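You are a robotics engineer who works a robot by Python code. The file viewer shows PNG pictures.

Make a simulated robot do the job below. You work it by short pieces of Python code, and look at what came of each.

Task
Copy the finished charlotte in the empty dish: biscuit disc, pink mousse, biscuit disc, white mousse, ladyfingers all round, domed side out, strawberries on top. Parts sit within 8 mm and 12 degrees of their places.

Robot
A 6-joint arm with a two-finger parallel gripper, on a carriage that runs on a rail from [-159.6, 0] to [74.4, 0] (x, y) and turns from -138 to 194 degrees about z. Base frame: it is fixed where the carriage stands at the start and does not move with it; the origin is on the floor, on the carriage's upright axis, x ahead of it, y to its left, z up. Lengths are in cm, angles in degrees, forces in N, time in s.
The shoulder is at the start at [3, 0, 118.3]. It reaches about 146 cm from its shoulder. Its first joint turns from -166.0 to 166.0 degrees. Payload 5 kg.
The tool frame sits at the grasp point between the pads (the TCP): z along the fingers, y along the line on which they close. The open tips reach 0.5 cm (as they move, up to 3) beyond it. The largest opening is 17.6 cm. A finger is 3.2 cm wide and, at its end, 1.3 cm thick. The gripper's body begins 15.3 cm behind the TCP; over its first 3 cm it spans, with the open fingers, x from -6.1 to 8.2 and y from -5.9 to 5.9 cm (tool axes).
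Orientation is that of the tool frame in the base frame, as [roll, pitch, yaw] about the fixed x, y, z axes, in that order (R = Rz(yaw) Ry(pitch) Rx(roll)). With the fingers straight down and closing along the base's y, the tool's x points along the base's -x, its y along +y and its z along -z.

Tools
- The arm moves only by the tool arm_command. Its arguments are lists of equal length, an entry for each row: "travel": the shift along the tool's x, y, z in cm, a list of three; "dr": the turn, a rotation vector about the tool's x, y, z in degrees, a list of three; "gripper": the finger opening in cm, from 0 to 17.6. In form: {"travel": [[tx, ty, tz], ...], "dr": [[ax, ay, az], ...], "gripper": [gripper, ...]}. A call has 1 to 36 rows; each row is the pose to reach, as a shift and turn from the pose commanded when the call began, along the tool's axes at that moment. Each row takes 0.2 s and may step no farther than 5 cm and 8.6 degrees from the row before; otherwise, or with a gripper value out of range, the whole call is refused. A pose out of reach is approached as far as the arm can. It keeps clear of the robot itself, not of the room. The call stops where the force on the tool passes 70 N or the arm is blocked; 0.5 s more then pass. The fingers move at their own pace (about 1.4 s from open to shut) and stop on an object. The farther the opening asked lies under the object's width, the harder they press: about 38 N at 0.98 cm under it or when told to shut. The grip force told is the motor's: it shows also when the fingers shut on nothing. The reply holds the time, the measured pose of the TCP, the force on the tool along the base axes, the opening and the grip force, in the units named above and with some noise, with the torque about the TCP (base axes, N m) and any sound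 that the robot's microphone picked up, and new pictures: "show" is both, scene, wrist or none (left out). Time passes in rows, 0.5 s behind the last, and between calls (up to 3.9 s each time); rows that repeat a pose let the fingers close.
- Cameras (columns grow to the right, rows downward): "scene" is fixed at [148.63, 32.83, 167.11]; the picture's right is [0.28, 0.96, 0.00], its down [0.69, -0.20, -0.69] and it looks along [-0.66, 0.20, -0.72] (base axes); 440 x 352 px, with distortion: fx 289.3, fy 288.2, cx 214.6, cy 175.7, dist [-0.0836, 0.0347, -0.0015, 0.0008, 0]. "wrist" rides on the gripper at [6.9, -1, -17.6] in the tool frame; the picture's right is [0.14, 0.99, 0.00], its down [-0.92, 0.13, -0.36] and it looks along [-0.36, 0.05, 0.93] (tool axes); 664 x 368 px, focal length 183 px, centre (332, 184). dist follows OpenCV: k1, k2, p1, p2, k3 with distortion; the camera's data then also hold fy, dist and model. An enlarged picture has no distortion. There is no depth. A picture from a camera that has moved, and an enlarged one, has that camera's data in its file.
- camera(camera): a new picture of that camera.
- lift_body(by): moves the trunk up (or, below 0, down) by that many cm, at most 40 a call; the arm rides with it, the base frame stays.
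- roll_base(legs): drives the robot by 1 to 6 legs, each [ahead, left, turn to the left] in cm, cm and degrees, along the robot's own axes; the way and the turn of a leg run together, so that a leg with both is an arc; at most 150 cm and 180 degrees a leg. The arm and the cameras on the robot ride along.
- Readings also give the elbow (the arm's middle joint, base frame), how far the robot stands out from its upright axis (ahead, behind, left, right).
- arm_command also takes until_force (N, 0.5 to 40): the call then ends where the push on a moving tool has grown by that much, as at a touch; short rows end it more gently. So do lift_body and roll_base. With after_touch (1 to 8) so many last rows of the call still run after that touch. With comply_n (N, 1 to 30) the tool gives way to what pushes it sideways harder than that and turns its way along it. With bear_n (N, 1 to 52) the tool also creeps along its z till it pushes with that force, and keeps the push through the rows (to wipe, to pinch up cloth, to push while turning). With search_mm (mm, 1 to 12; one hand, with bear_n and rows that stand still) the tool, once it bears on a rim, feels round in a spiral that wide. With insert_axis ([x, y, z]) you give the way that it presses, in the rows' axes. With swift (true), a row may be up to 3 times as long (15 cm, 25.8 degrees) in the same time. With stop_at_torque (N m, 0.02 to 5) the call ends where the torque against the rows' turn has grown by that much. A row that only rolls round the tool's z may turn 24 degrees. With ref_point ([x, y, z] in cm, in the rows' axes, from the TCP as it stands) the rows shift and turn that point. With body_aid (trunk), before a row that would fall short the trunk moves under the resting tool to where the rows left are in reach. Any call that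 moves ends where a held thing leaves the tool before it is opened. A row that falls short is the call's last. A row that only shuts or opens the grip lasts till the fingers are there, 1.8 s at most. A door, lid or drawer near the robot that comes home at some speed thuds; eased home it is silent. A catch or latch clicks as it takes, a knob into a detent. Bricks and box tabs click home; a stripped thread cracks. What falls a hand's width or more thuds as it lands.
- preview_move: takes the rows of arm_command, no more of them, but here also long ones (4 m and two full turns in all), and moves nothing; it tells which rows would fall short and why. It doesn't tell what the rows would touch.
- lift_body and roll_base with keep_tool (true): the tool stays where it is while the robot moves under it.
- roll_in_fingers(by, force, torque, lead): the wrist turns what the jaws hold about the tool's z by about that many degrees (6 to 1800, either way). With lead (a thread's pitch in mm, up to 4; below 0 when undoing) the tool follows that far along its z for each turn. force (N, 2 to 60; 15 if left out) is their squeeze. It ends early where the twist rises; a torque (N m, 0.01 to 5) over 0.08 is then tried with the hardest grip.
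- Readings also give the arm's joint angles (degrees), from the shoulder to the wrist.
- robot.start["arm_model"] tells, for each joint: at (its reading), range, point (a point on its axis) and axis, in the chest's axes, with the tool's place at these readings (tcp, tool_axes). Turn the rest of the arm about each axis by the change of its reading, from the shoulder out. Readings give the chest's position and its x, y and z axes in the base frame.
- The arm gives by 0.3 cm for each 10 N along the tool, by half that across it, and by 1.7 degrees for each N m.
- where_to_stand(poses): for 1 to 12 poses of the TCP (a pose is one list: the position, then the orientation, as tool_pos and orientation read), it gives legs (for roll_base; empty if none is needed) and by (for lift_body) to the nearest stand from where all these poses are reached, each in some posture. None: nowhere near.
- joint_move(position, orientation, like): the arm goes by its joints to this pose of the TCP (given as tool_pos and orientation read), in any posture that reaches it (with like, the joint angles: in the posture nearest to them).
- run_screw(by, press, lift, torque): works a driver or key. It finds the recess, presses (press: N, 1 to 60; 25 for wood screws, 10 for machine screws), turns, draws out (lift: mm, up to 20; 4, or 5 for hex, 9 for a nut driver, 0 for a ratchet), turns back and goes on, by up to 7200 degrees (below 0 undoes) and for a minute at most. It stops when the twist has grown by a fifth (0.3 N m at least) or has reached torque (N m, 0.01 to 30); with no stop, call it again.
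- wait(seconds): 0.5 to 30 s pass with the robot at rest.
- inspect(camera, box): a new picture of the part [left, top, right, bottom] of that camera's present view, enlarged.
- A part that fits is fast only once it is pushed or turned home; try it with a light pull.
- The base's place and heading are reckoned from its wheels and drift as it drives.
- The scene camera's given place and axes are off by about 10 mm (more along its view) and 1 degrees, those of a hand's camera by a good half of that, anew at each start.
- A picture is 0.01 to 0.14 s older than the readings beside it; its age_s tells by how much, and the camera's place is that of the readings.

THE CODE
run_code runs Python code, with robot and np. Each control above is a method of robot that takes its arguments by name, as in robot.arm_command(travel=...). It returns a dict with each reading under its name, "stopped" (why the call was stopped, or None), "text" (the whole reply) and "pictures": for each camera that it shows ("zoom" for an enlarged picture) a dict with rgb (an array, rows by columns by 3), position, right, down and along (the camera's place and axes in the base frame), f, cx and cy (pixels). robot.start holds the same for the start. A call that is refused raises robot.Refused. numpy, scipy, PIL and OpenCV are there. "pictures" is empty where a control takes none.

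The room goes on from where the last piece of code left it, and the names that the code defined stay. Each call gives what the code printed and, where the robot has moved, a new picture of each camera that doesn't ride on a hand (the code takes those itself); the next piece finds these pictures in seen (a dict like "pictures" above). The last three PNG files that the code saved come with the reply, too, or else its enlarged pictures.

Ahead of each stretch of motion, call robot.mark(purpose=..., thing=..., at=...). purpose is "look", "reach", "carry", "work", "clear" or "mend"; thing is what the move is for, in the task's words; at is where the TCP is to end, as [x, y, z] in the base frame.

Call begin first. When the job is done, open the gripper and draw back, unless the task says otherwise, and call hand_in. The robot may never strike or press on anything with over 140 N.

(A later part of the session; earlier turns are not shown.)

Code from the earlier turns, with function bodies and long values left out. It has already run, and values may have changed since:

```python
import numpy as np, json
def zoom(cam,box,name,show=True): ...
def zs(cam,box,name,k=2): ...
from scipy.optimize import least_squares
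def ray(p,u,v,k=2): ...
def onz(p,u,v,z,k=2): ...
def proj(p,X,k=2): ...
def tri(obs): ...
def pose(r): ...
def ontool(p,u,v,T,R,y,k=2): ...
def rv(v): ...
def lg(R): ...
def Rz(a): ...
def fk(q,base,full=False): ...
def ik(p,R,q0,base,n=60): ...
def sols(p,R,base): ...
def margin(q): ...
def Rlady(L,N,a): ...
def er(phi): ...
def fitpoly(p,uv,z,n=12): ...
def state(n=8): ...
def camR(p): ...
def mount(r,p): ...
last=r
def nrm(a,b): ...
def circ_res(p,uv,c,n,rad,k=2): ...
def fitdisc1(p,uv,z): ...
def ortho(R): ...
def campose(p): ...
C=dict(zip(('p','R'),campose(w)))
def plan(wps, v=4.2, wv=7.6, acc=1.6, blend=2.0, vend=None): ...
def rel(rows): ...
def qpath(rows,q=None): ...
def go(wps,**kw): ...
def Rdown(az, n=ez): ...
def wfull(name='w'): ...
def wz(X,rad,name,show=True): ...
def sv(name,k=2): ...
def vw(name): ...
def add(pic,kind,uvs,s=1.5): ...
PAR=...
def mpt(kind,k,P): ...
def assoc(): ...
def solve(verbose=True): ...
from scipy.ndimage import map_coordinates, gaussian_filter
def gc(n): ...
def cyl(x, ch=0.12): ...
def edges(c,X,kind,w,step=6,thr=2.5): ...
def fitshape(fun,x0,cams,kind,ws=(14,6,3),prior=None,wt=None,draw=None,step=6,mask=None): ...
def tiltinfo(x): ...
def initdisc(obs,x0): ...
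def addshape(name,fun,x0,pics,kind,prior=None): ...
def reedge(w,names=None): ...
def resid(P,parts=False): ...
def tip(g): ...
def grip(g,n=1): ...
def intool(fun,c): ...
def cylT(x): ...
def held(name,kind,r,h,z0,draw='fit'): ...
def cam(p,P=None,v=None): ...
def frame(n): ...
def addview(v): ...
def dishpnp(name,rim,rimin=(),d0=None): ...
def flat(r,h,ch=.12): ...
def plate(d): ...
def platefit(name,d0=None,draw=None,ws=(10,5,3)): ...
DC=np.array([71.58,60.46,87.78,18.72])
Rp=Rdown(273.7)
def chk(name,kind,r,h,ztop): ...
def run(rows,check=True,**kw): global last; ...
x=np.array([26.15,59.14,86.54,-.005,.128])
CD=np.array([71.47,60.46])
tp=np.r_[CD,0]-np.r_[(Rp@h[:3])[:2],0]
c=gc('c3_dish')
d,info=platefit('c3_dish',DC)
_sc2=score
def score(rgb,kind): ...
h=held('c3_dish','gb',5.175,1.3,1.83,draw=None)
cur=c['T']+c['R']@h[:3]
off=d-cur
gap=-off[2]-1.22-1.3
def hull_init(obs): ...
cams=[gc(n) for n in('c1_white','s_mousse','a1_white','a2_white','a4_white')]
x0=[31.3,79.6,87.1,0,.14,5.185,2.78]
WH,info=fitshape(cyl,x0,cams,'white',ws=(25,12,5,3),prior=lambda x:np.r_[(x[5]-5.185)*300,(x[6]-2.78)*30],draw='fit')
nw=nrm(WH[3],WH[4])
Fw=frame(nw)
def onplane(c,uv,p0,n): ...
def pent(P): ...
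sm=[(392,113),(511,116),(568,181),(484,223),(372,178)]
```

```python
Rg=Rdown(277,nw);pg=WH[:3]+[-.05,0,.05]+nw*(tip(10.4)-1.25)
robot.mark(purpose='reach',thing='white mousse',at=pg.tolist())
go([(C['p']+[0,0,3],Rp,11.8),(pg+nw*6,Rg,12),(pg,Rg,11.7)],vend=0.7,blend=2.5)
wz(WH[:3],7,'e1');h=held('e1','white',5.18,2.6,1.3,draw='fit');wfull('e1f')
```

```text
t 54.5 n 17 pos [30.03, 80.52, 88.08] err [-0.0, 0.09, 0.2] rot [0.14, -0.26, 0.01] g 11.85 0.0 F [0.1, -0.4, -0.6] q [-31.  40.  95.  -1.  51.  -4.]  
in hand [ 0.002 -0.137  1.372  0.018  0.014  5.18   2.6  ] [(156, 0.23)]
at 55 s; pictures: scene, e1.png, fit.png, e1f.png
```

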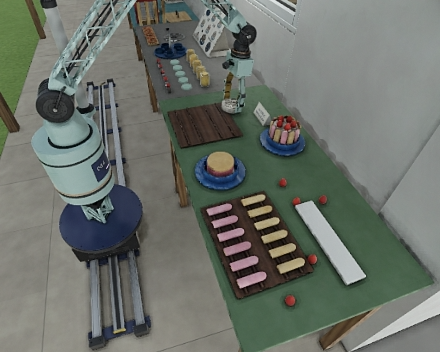

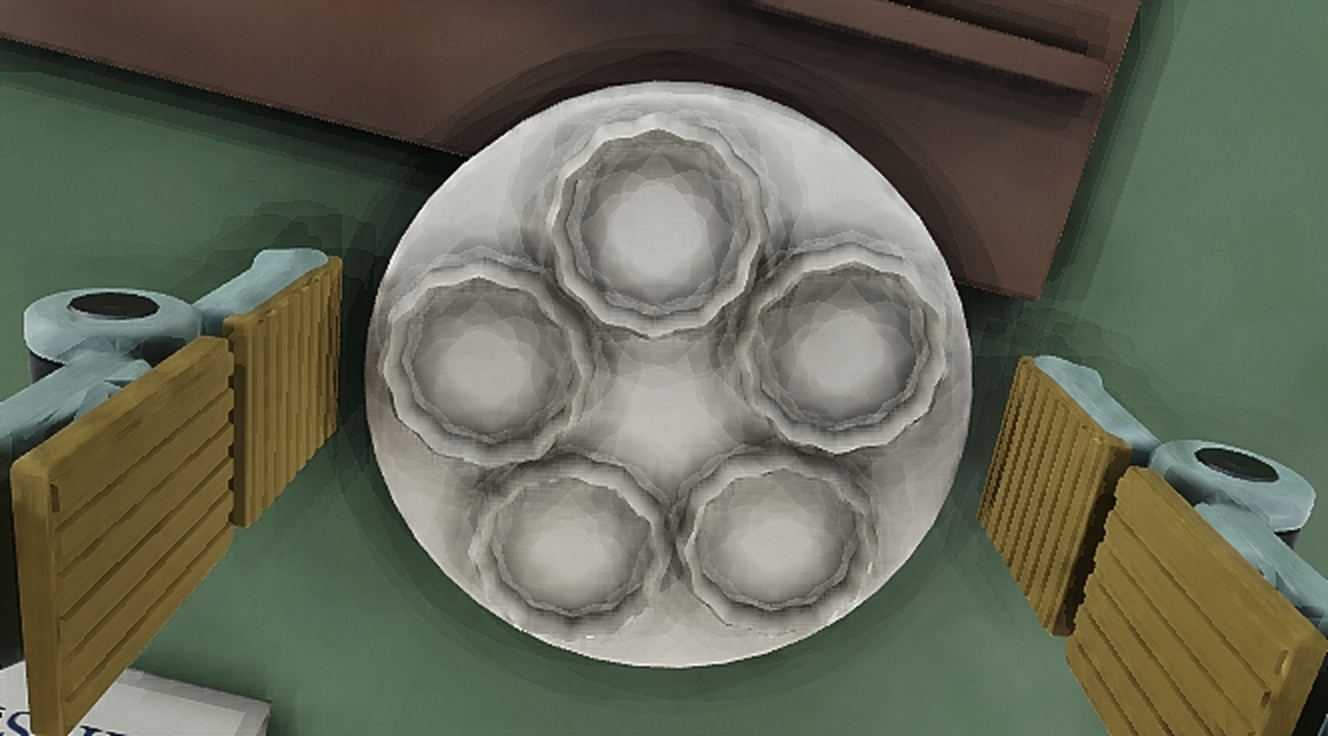

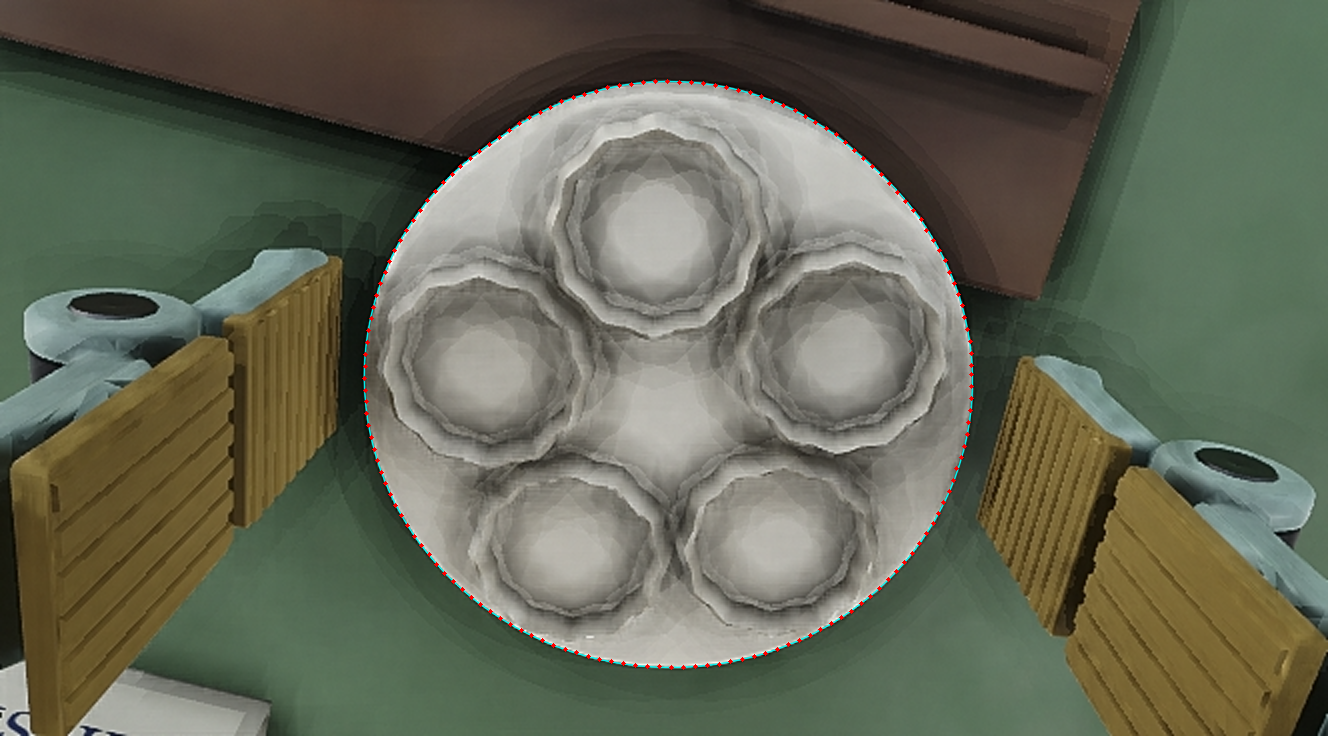

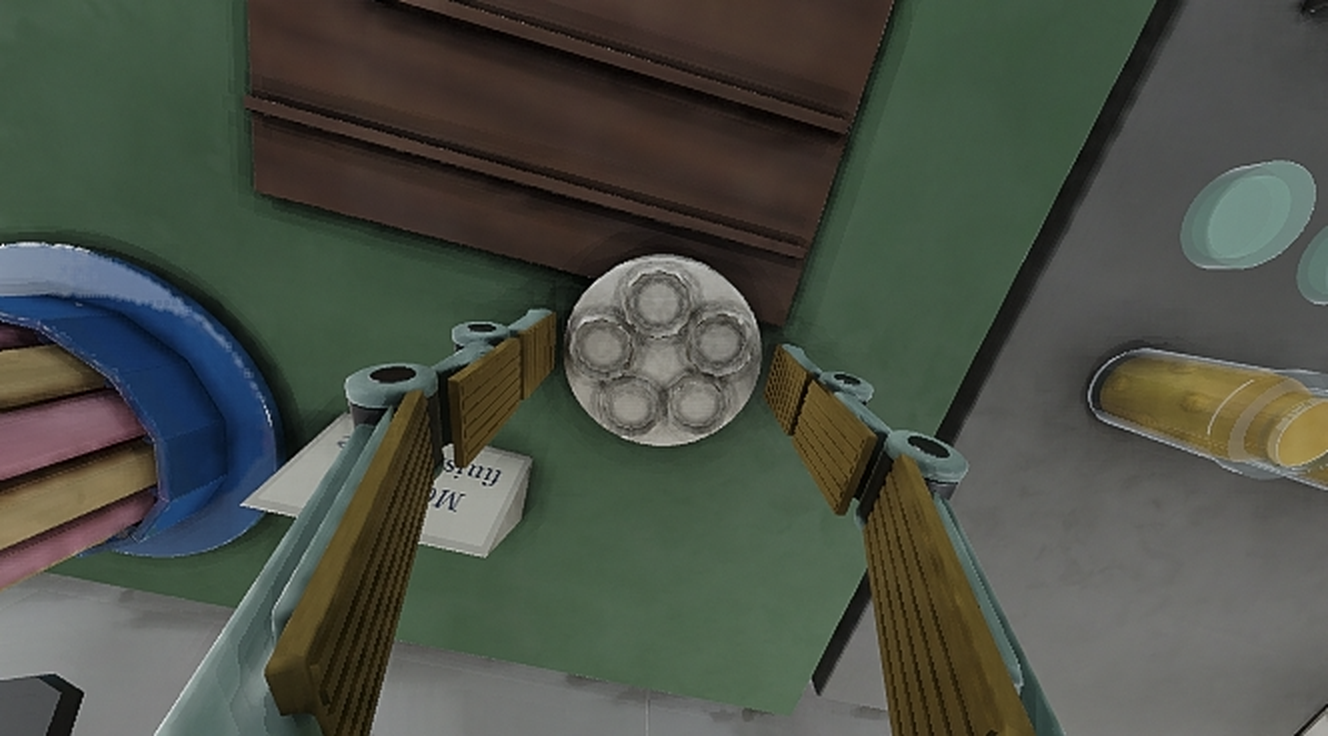

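```python
c=gc('e1');P=np.array([onplane(c,uv,c['T']+c['R']@[0,0,h[2]-.5],c['R'][:,2]) for uv in [(657,226),(845,355),(776,548),(571,552),(483,367)]])
Pt=(P-c['T'])@c['R'];Rw=Rdown(262);print(pent(Pt@Rw.T))
grip(9.97,2)
wz(WH[:3],7,'e2',False);h=held('e2','white',5.18,2.6,1.37,draw=None)
assert last['finger_force']>6
CD=np.array([71.5,60.5])
tp=np.r_[CD,0]-np.r_[(Rw@h[:3])[:2],0]
robot.mark(purpose='carry',thing='white mousse',at=[tp[0],tp[1],94.2])
go([(np.r_[C['p'][:2],95],C['R'],9.97),(tp+[0,0,98],Rw,9.97),(tp+[0,0,95],Rw,9.97)],v=3.8,acc=1.2,vend=0.5,blend=2)
wz([DC[0],DC[1],88],11,'e3');c=gc('e3');cur=c['T']+c['R']@h[:3];d,info=platefit('e3',DC);print(cur,d,info,d-cur)
zs('scene',[195,135,245,190],'s_tmp')
```

```text
(array([ 0.131, -0.084, -0.872]), array([3.146, 3.082, 3.113, 3.052, 3.103]), np.float64(56.709118838958474))
t 55.5 n 2 pos [30.03, 80.51, 88.09] err [-0.0, 0.07, 0.21] rot [0.15, -0.28, 0.01] g 10.16 8.4 F [-0.9, 0.5, 0.2] q [-31.  40.  95.  -1.  51.  -4.]  
in hand [-0.004 -0.062  1.346  0.013  0.016  5.18   2.6  ] [(156, 0.18)]
t 60.0 n 20 pos [71.53, 60.48, 95.16] err [0.02, -0.12, 0.25] rot [-0.18, 0.04, 0.14] g 10.16 8.5 F [-0.5, -0.1, -0.9] q [  5.  28. 109.   0.  44. -26.]  
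[71.52  60.378 93.903] [71.641 60.354 87.859] [(118, 0.03)] [ 0.121 -0.024 -6.043]
at 60 s; pictures: scene, e3.png, s_tmp.png
```

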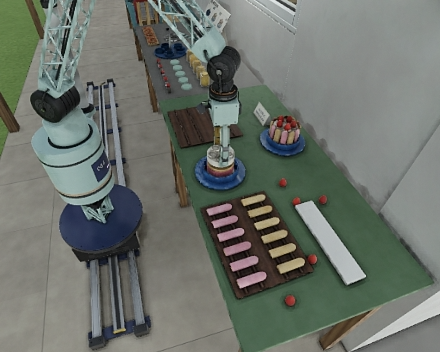

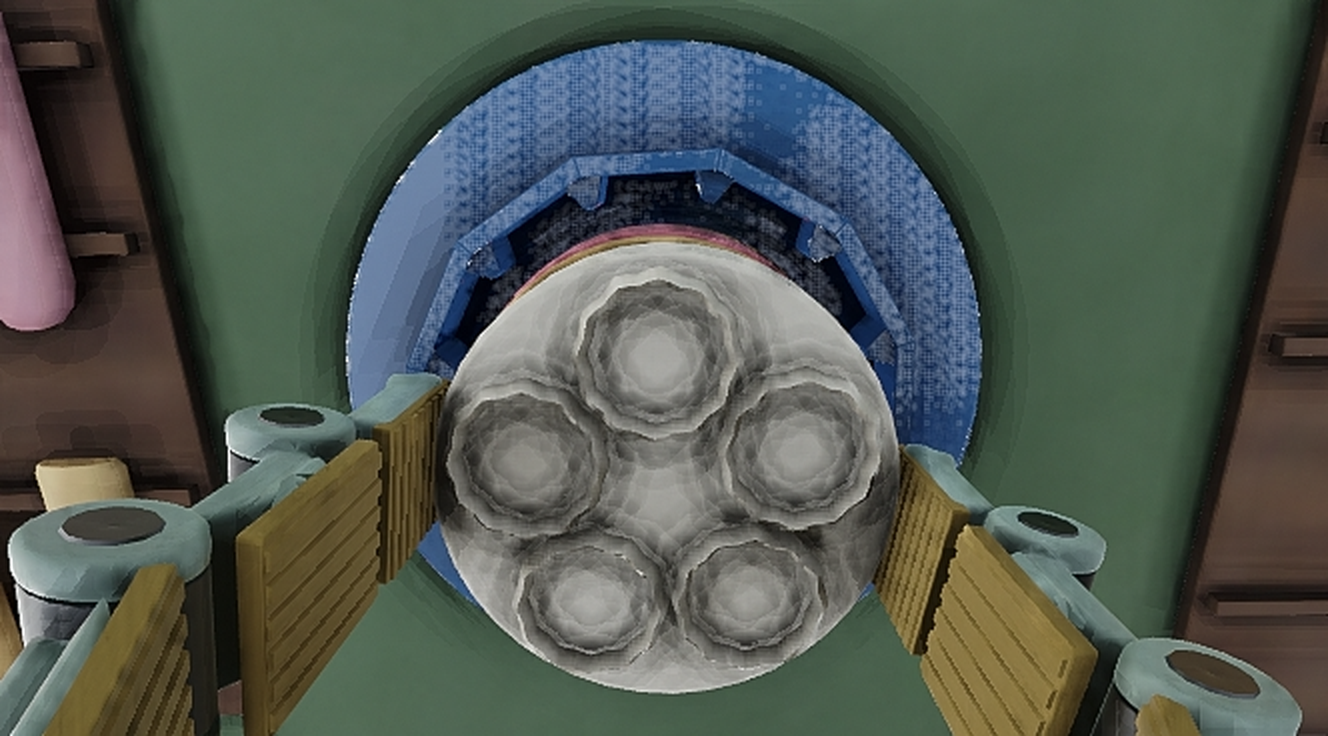

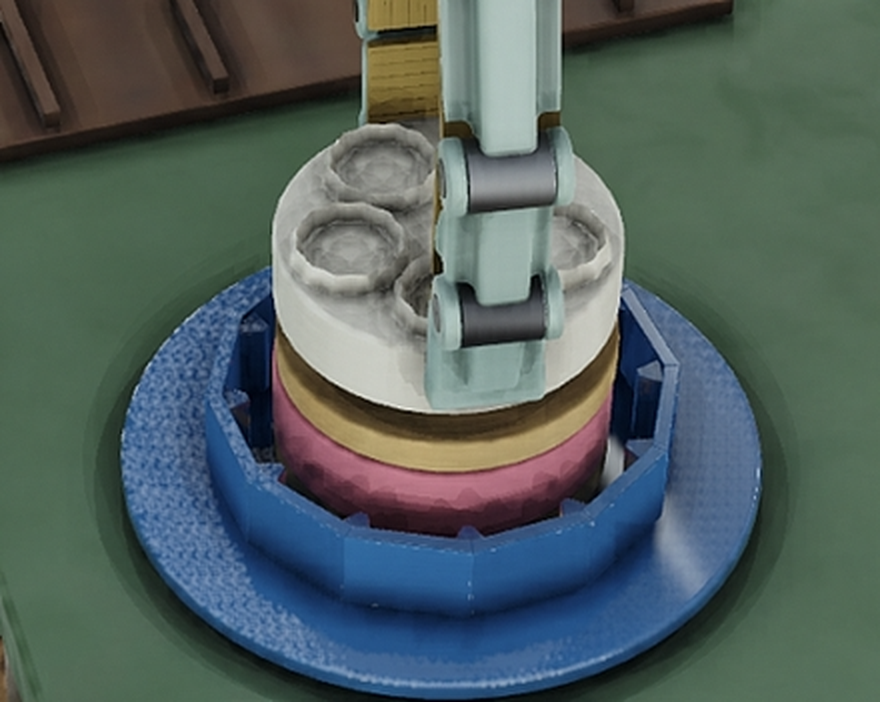

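```python
def regcam(name,d=None):
    c=gc(name);d=platefit(name,DC)[0] if d is None else d;s=PAR['dish'][:3]-d
    c['position']=c['position']+s
    if 'T' in c:c['T']=c['T']+s
    return c
cs=regcam('s_tmp');cw=regcam('e3',d);print(cs['position']-gc('s_tmp')['position'])
_sc3=score
def score(rgb,kind):
    if kind=='min': return gaussian_filter(rgb.min(2).astype(float),.7)
    return _sc3(rgb,kind)
x,info=fitshape(cyl,[71.4,60.5,93.8,0,0,5.15,2.6],[cw,cs],'min',ws=(8,4,3),prior=lambda x:x[3:5]*100,draw='fit');print(x,info,PAR['dish'][:3]-x[:3],(x[:3]-cw['T'])@cw['R'])
```

```text
[ 0.127 -0.023  0.081]
[71.388 60.511 93.763  0.019 -0.004  5.2    2.618] [(120, 0.22), (79, 0.21)] [ 0.107 -0.055 -6.   ] [-0.036 -0.072  1.389]
at 60 s; pictures: fit.png
```

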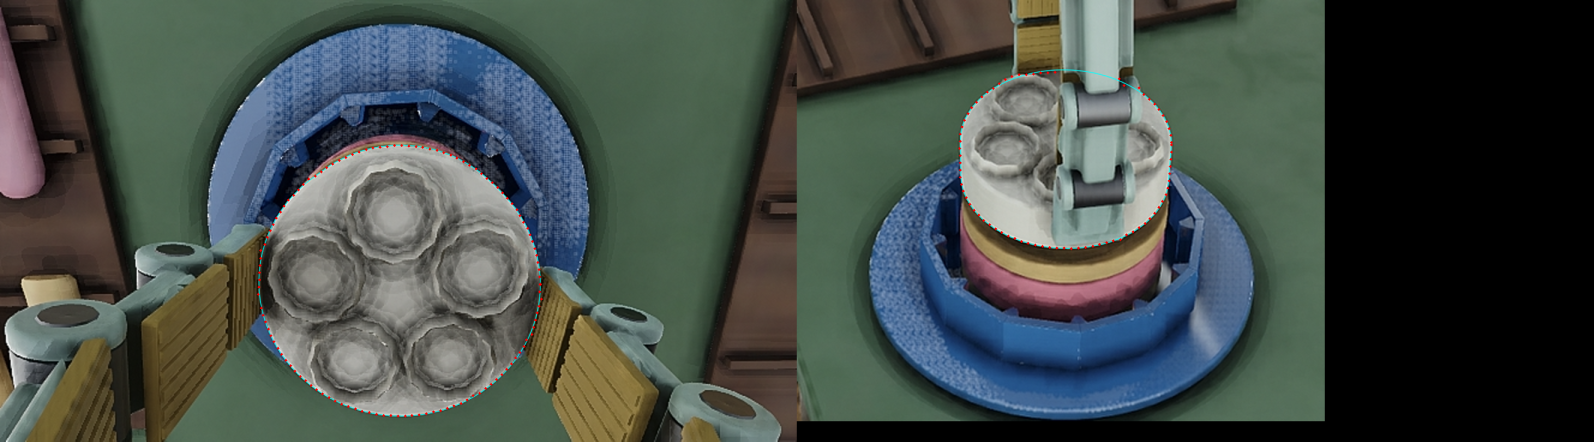

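```python
go([(C['p']+[.11,-.04,-.88],C['R'],9.97)],v=.6,acc=.5,vend=.2,until_force=3)
robot.mark(purpose='clear',thing='white mousse',at=C['p'].tolist())
grip(11.4)
wz([DC[0],DC[1],88],11,'e4');zs('scene',[195,135,245,190],'s_tmp')
cs=regcam('s_tmp');cw=regcam('e4')
x,info=fitshape(cyl,[71.5,60.45,92.9,0,0,5.19,2.6],[cw,cs],'min',ws=(8,4,3),prior=lambda x:np.r_[x[3:5]*300,(x[6]-2.6)*50]);print(x,info,PAR['dish'][:3]-x[:3])
WTOP=x.copy()
zoom('wrist',[130,0,260,120],'e4_p0',False);wfull('e4f')
```

```text
t 61.1 n 4 pos [71.64, 60.55, 94.35] err [-0.04, -0.13, 0.17] rot [-0.22, 0.08, 0.16] g 10.16 8.0 F [0.3, -0.6, -2.5] q [  5.  29. 109.   0.  43. -27.]  
t 61.7 n 1 pos [71.65, 60.57, 94.33] err [-0.04, -0.11, 0.15] rot [-0.22, 0.07, 0.16] g 11.42 0.0 F [0.3, -0.8, 1.4] q [  5.  29. 109.   0.  43. -27.]  
[71.536 60.541 92.711  0.001 -0.001  5.196  2.603] [(116, 0.22), (75, 0.23)] [-0.04  -0.086 -4.947]
at 62 s; pictures: scene, e4.png, s_tmp.png, e4f.png
```

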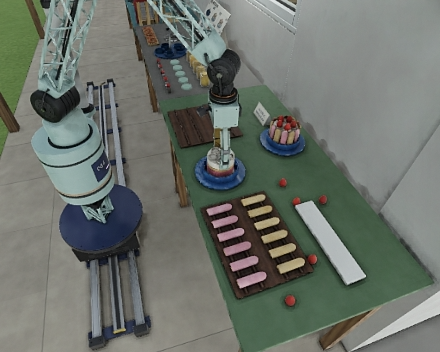

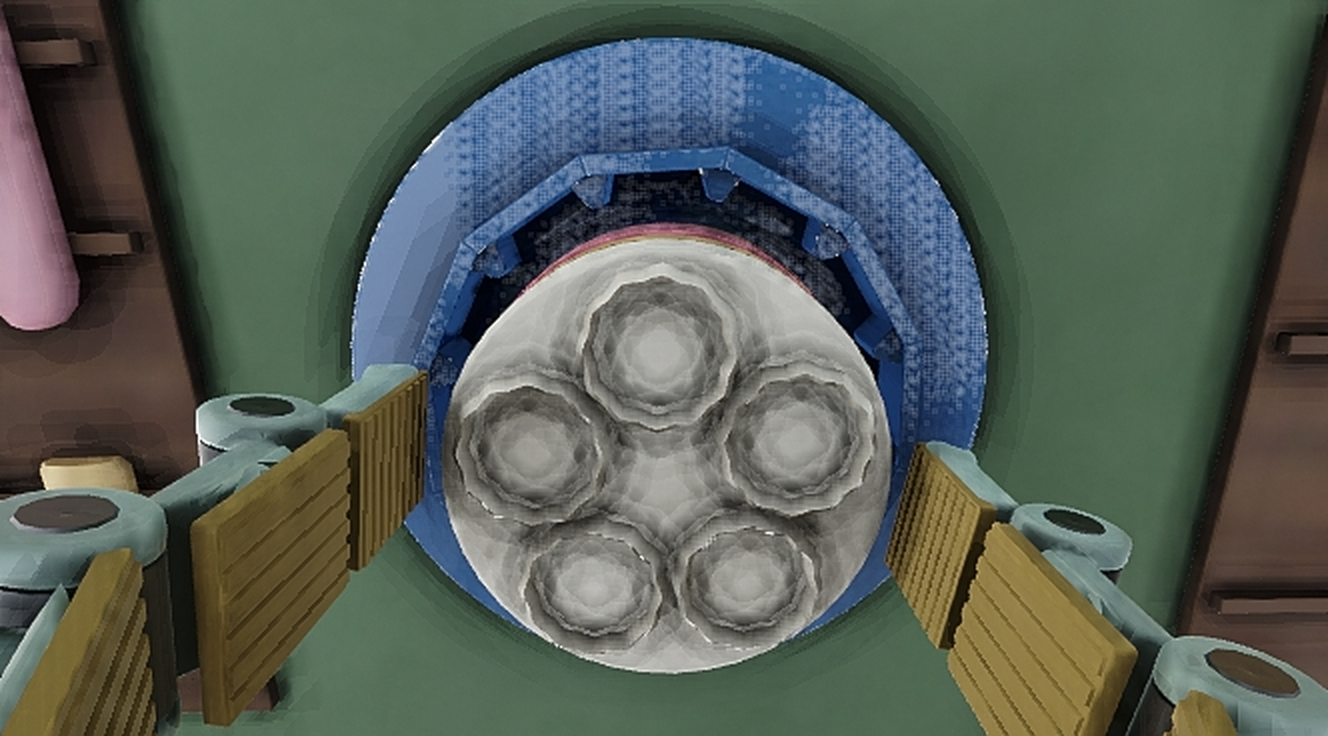

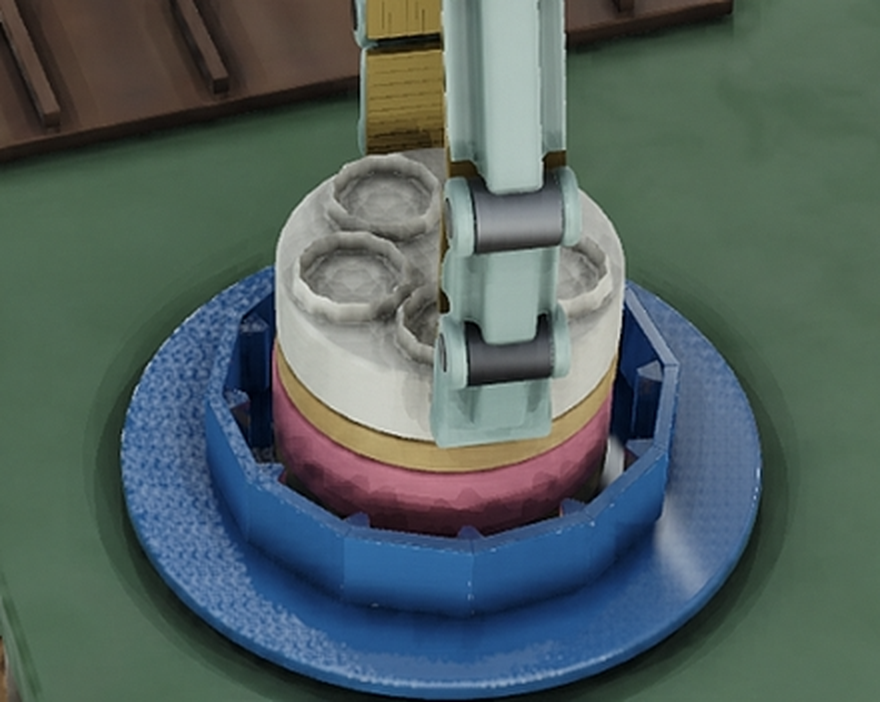

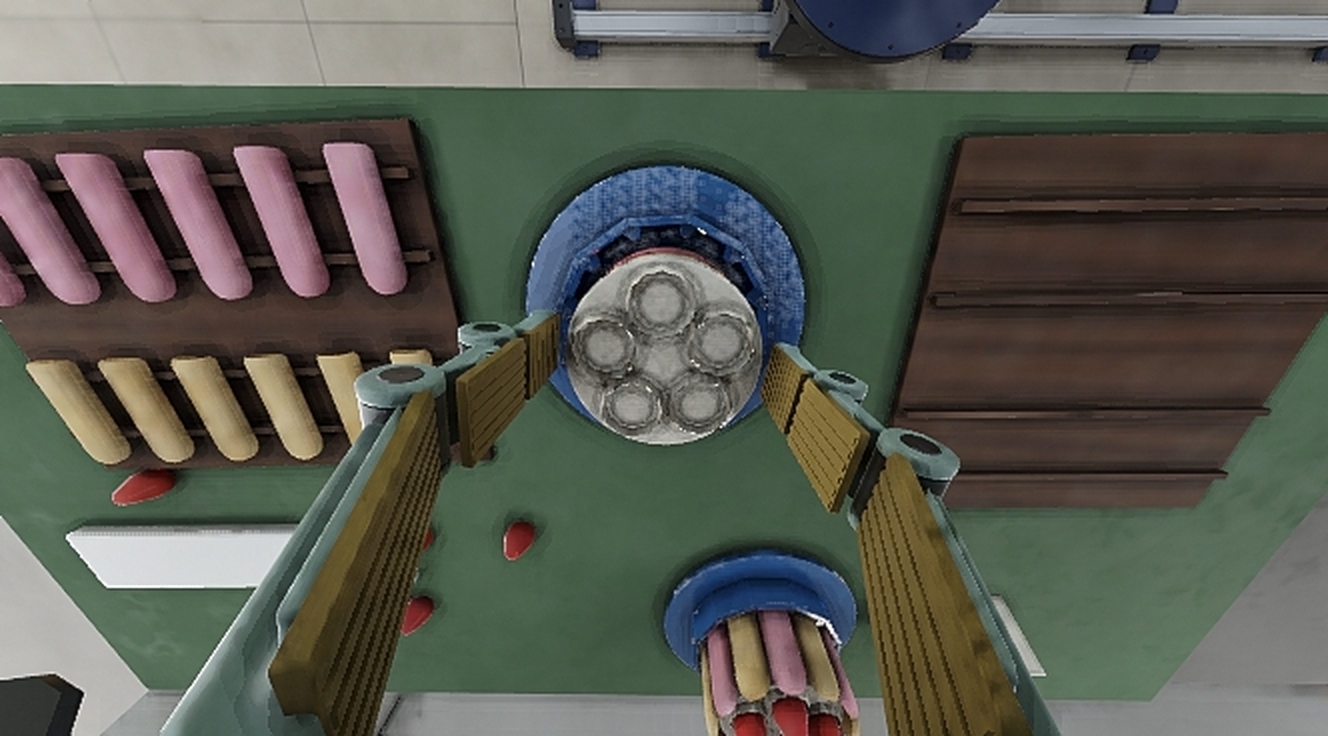

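```python
zs('wrist',[140,60,235,155],'e4_p0');zs('wrist',[75,165,220,240],'e4_y0');zs('scene',[228,255,275,292],'s_p5')
zoom('wrist',[0,55,235,245],'e4_all',False);zoom('wrist',[325,270,435,368],'e4_model',False)
```

```text
at 62 s; pictures: e4_p0.png, e4_y0.png, s_p5.png
```

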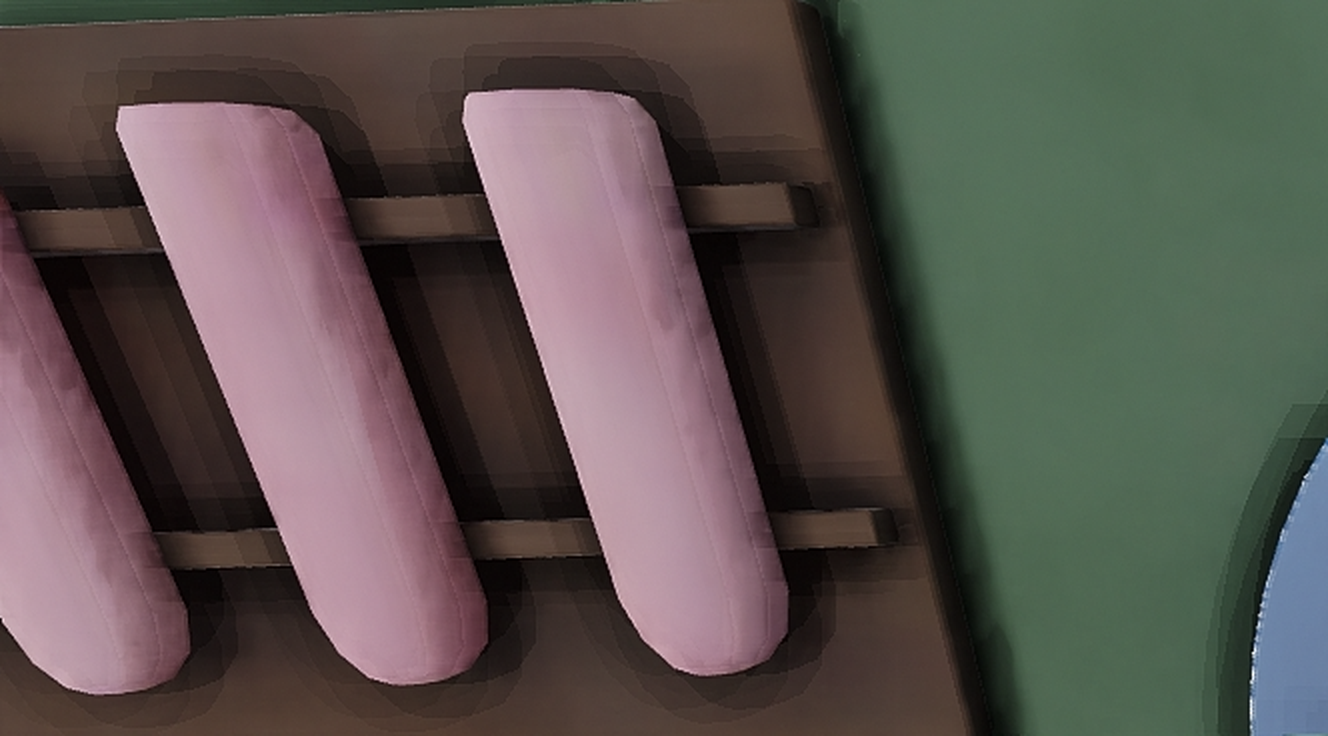

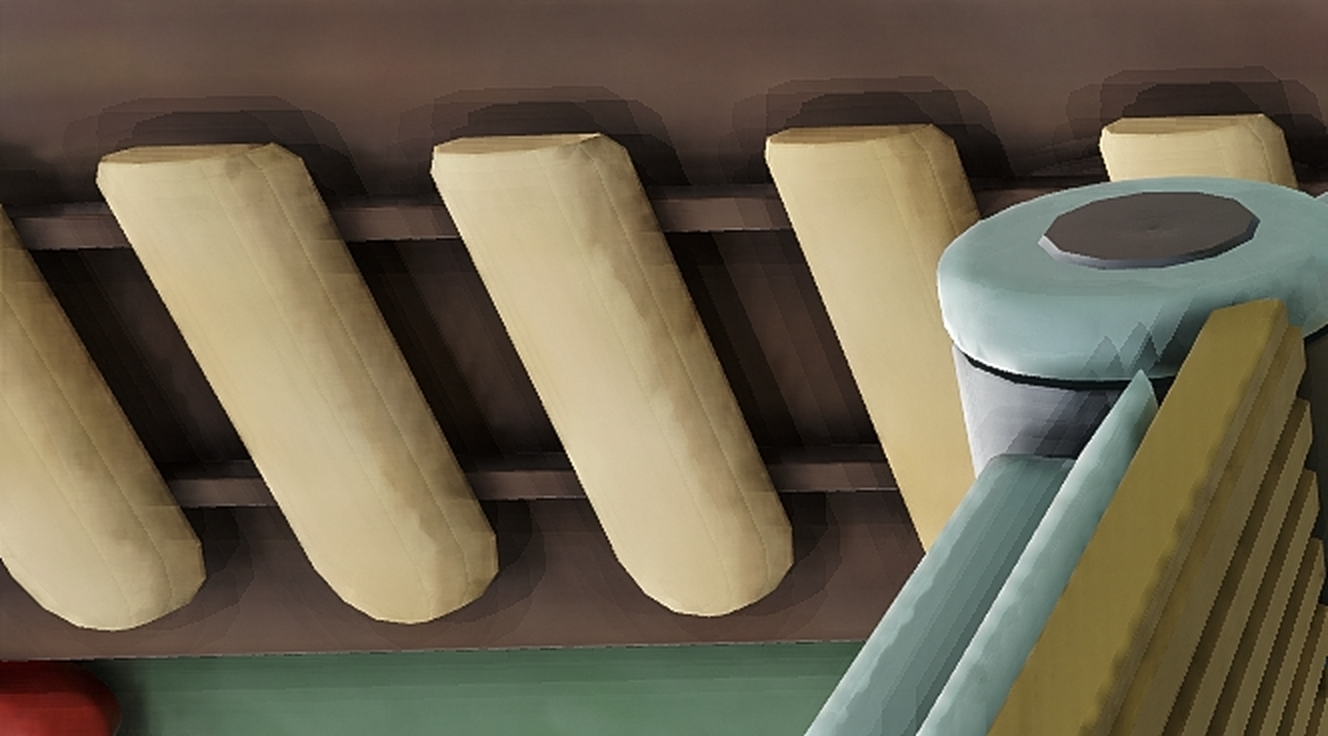

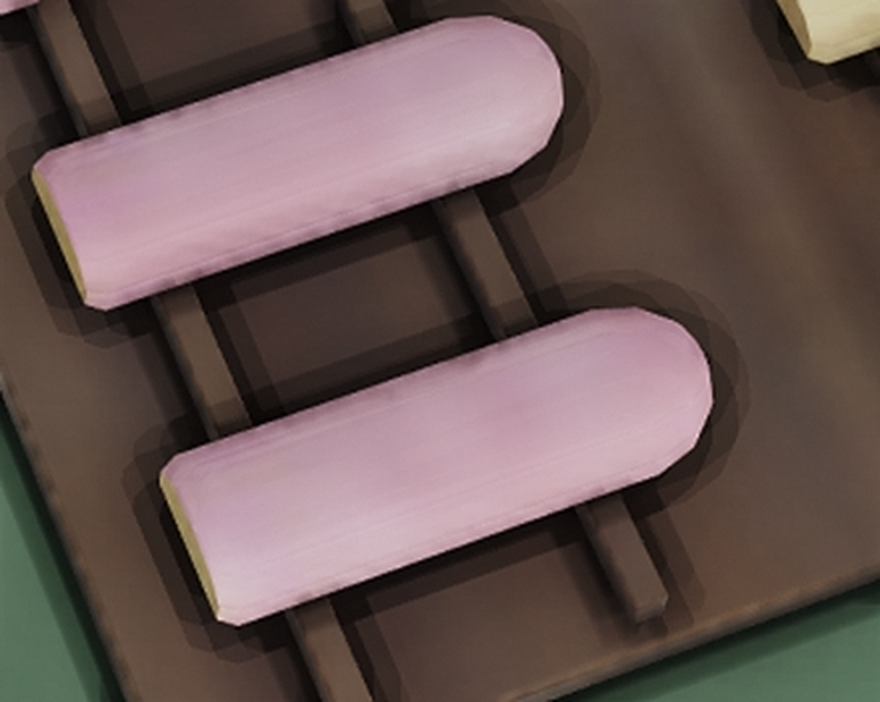

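```python
LS=np.array([2.7,1.1,0.35,9.1,0.87,1.3,.8,.4])
def ladyloc(s):
    # x across, y along (0 at square end), z dome
    w,h,hs,Ln,c0,r1,k1,k2=s
    a=np.radians(np.linspace(0,180,9));sec=np.r_[[[w/2,0],[-w/2,0]],np.c_[w/2*np.cos(a),hs+(h-hs)*np.sin(a)]]
    out=[]
    for l,k,kz in((0,c0,c0),(.3,1,1),(Ln-r1,1,1),(Ln-r1*.42,k1,(1+k1)/2),(Ln-.04,k2,(.7+k2)/2+.05),(Ln,k2*.4,.4)):
        out.append(np.c_[sec[:,0]*k,np.full(len(sec),l),sec[:,1]*kz])
    return np.concatenate(out)
def lyingX(x,s): return x[:3]+ladyloc(s)@Rz(x[3]).T
ce=regcam('e4');sh=ce['position']-gc('e4')['position']
def gcs(n):
    c=gc(n)
    if n.startswith('e4'): c['position']=c['position']+sh
    return c
for uv,n in(((545,90),'e4_p0'),((565,85),'a4_p0')):print(onz(gcs(n),*uv,85.4))
cams=[gcs(n) for n in('e4_p0','a4_p0','a1_lady','s_lady1','w_lady')]
def fitmulti(x0,s0,cams,kind,freeshape,ws=(12,6,3),draw=None):
    n=len(cams);v=np.r_[x0,s0,np.zeros(2*n)]
    def cc(v,i):
        c=dict(cams[i]);D=np.linalg.norm(c['position']-v[:3]);c['cx']=c['cx']+v[12+2*i]*c['f']/D;c['cy']=c['cy']+v[13+2*i]*c['f']/D;return c
    for w in ws:
        Es=[edges(cc(v,i),lyingX(v[:4],v[4:12]),kind,w,4) for i in range(n)]
        def f(v):
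            X=lyingX(v[:4],v[4:12]);r=[(proj(cc(v,i),X,1)@N.T).max(0)-(E*N).sum(1) for i,(E,N) in enumerate(Es)]
            return np.concatenate(r+[v[12:]/.02,(v[4:12]-s0)*freeshape])
        v=least_squares(f,v,loss='soft_l1',f_scale=max(.5,w/6),x_scale='jac',max_nfev=30).x
    if draw: fitshape(lambda x:lyingX(v[:4]+x*0,v[4:12]),np.zeros(4),[cc(v,i) for i in range(n)],kind,ws=(3,),draw=draw)
    return v
v=fitmulti([90.85,50,85.0,2],LS,cams,'pink',2,draw='fit');print(v[:4],v[4:12],v[12:])
```

```text
[90.906 49.514 85.4  ]
[90.93  49.457 85.4  ]
[90.744 49.624 85.328  2.394] [ 2.739  1.085  0.051  8.905  0.848  1.257  0.733 -0.195] [-0.004  0.031  0.034 -0.007 -0.009  0.006 -0.012 -0.054 -0.008  0.014]
at 62 s; pictures: fit.png
```

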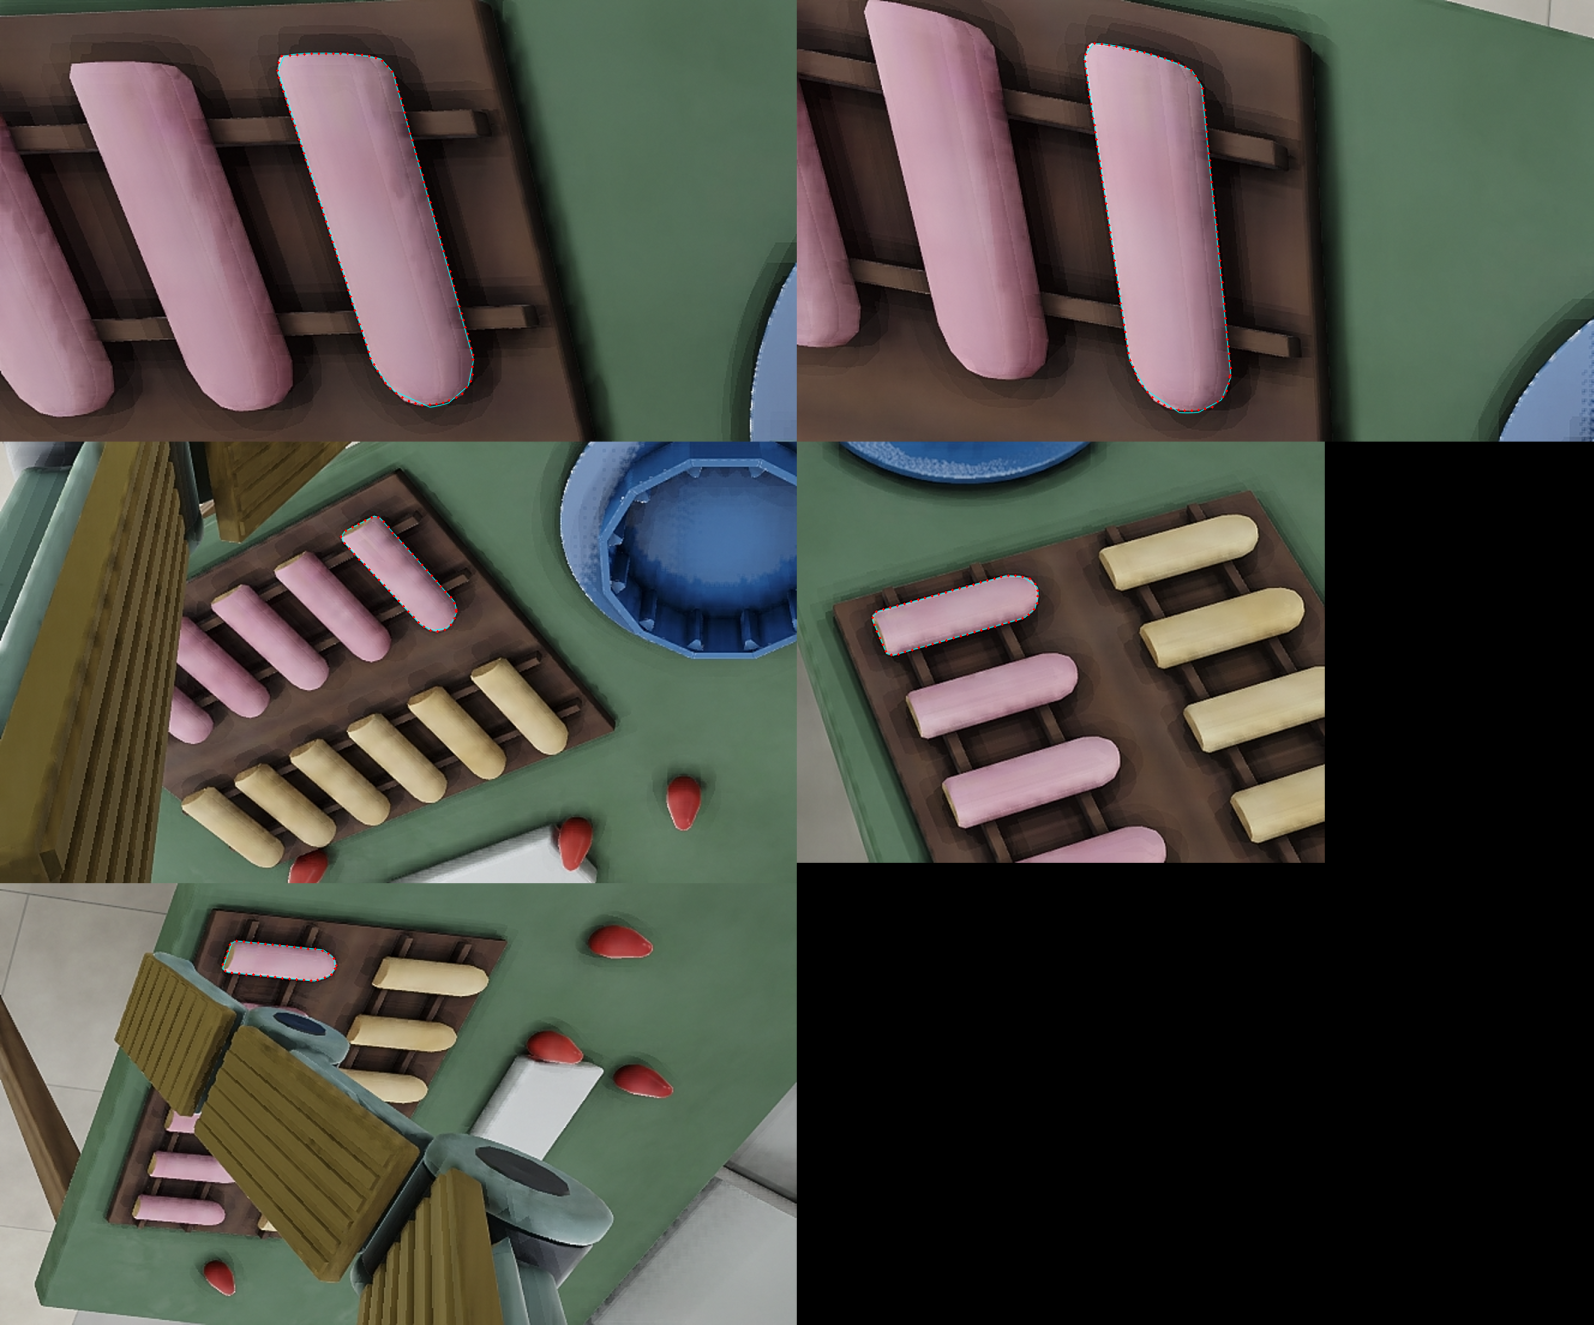

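```python
def ladyloc(s):
    w,h,hs,Ln,c0,r1,k1,k2=s
    a=np.radians(np.linspace(0,180,9));sec=np.r_[[[w/2,0],[-w/2,0]],np.c_[w/2*np.cos(a),hs+(h-hs)*np.sin(a)]]
    out=[]
    for l,k,kz in((0,c0,c0),(.3,1,1),(Ln-r1,1,1),(Ln-r1*.42,k1,.9),(Ln-.08,k2,.6),(Ln,.1,.4)):
        out.append(np.c_[sec[:,0]*k,np.full(len(sec),l),sec[:,1]*kz])
    return np.concatenate(out)
LS=np.array([2.72,1.1,0.25,8.9,0.86,1.25,.76,.35])
v=fitmulti(v[:4],LS,cams,'pink',np.array([1,1,10,1,10,10,10,10]));print(v[:4],v[4:12])
cy=[gcs(n) for n in('e4_y0','a4_y0','a1_lady','s_lady1','w_lady')]
v2=fitmulti([101.4,62.6,85.3,2.4],LS,cy,'yellow',np.array([1,1,10,1,10,10,10,10]));print(v2[:4],v2[4:12],v2[12:])
LS=(v[4:12]+v2[4:12])/2
LP={}
cams=[gcs(n) for n in('e4_all','a1_lady','s_lady','a4_ladyall')]
u=er(2.4);w_=er(92.4)
for col,kind,o in(('p','pink',v[:3]),('y','yellow',v2[:3]-2*5.6*u)):
    for i in range(6):
        x0=np.r_[o+i*5.6*u,2.4]
        x,info=fitshape(lambda x:lyingX(x,LS),x0,cams,kind,ws=(5,3,2),step=3,prior=lambda x:(x[2:3]-85.3)*100);LP[col+str(i)]=x;print(col,i,x,info)
for uv in [(700,187),(700,226),(800,511),(800,549)]:print((onz(gcs('e4_p0'),*uv,85.28)-v[:3])@w_)
for uv in [(700,203),(700,232),(560,473),(560,499)]:print((onz(gcs('e4_y0'),*uv,85.28)-v2[:3])@w_)
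print(tri([ray(gcs('e4_p0'),793,183),ray(gcs('a4_p0'),794,235),ray(gcs('s_lady1'),143,246)]))
```

```text
[90.75  49.626 85.267  2.41 ] [2.692 1.178 0.147 8.85  0.854 1.24  0.766 0.364]
[100.964  63.041  85.43    2.34 ] [ 2.615  0.677 -0.001  8.991  0.965  1.32   0.703  0.366] [ 0.067  0.021 -0.404 -0.065 -0.008  0.001 -0.004 -0.008  0.002 -0.003]
p 0 [90.623 49.612 85.434  1.382] [(123, 0.31), (93, 0.27), (45, 0.14), (128, 0.24)]
p 1 [95.838 49.825 85.409 -1.06 ] [(114, 0.62), (91, 0.64), (47, 0.52), (127, 0.56)]
p 2 [101.652  50.091  85.38    4.579] [(129, 0.2), (90, 0.41), (49, 0.3), (129, 0.22)]
p 3 [106.989  50.321  85.434   3.137] [(132, 0.34), (82, 0.76), (51, 0.24), (71, 0.97)]
p 4 [112.782  50.509  85.303   2.671] [(100, 0.75), (48, 0.85), (33, 1.25), (0, 0)]
p 5 [118.395  50.799  85.302   0.158] [(11, 0.29), (9, 0.73), (11, 0.58), (0, 0)]
y 0 [90.088 62.583 85.422  1.394] [(42, 0.69), (78, 0.45), (43, 0.3), (82, 0.42)]
y 1 [95.617 62.828 85.383  3.48 ] [(67, 0.15), (77, 0.29), (45, 0.08), (92, 0.23)]
y 2 [100.804  63.059  85.377   0.642] [(92, 0.15), (76, 0.28), (46, 0.16), (96, 0.12)]
y 3 [106.031  63.307  85.354  -1.837] [(90, 0.43), (73, 0.53), (49, 0.7), (96, 0.45)]
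y 4 [111.778  63.513  85.359   2.779] [(97, 0.35), (75, 0.35), (51, 0.21), (70, 0.6)]
y 5 [117.151  63.744  85.39    2.062] [(97, 0.23), (74, 0.37), (53, 0.16), (0, 0)]
1.2613213194332316
1.8112733033309223
6.205450094949367
6.8311042367254915
1.3192337641865581
1.8291863690617975
6.284460169253141
6.805503328900878
(array([87.574, 50.715, 85.125]), [0.04, 0.04, 0.01])
at 62 s; pictures: none, as the robot has not moved
```

```python
LS=np.array([2.70,1.16,0.18,8.87,0.855,1.24,.765,.365])
for col,kind,o in(('p','pink',np.array([90.75,49.63,85.27])),('y','yellow',np.array([90.2,62.6,85.27]))):
    prev=o-5.4*u
    for i in range(6):
        x0=np.r_[prev+5.4*u,2.4]
        x,info=fitshape(lambda x:lyingX(x,LS),x0,cams[:3],kind,ws=(7,5,3,2),step=3,prior=lambda x:np.r_[(x[2]-85.27)*300,(x[3]-2.4)*2]);LP[col+str(i)]=x;print(col,i,x,info);prev=x[:3]
```

```text
p 0 [90.764 49.622 85.272  2.392] [(124, 0.0), (94, 0.25), (45, 0.75)]
p 1 [96.143 49.849 85.272  2.415] [(127, 0.25), (92, 0.25), (47, 0.5)]
p 2 [101.532  50.079  85.271   2.407] [(130, 0.25), (91, 0.25), (49, 0.5)]
p 3 [106.916  50.312  85.271   2.405] [(134, 0.25), (80, 0.25), (51, 0.25)]
p 4 [112.296  50.536  85.271   2.345] [(105, 0.24), (53, 0.49), (54, 0.12)]
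p 5 [117.689  50.73   85.27    2.265] [(25, 0.4), (11, 1.03), (56, 0.04)]
y 0 [90.185 62.641 85.271  2.405] [(40, 0.5), (79, 0.25), (43, 0.5)]
y 1 [95.564 62.857 85.271  2.414] [(68, 0.5), (78, 0.0), (45, 0.25)]
y 2 [100.942  63.074  85.271   2.413] [(94, 0.25), (78, 0.03), (47, 0.0)]
y 3 [106.327  63.309  85.269   2.41 ] [(96, 0.25), (77, 0.0), (49, 0.0)]
y 4 [111.734  63.539  85.245   2.4  ] [(99, 0.24), (76, 0.0), (51, 0.0)]
y 5 [117.135  63.769  85.227   2.279] [(102, 0.22), (76, 0.22), (53, 0.02)]
at 62 s; pictures: none, as the robot has not moved
```

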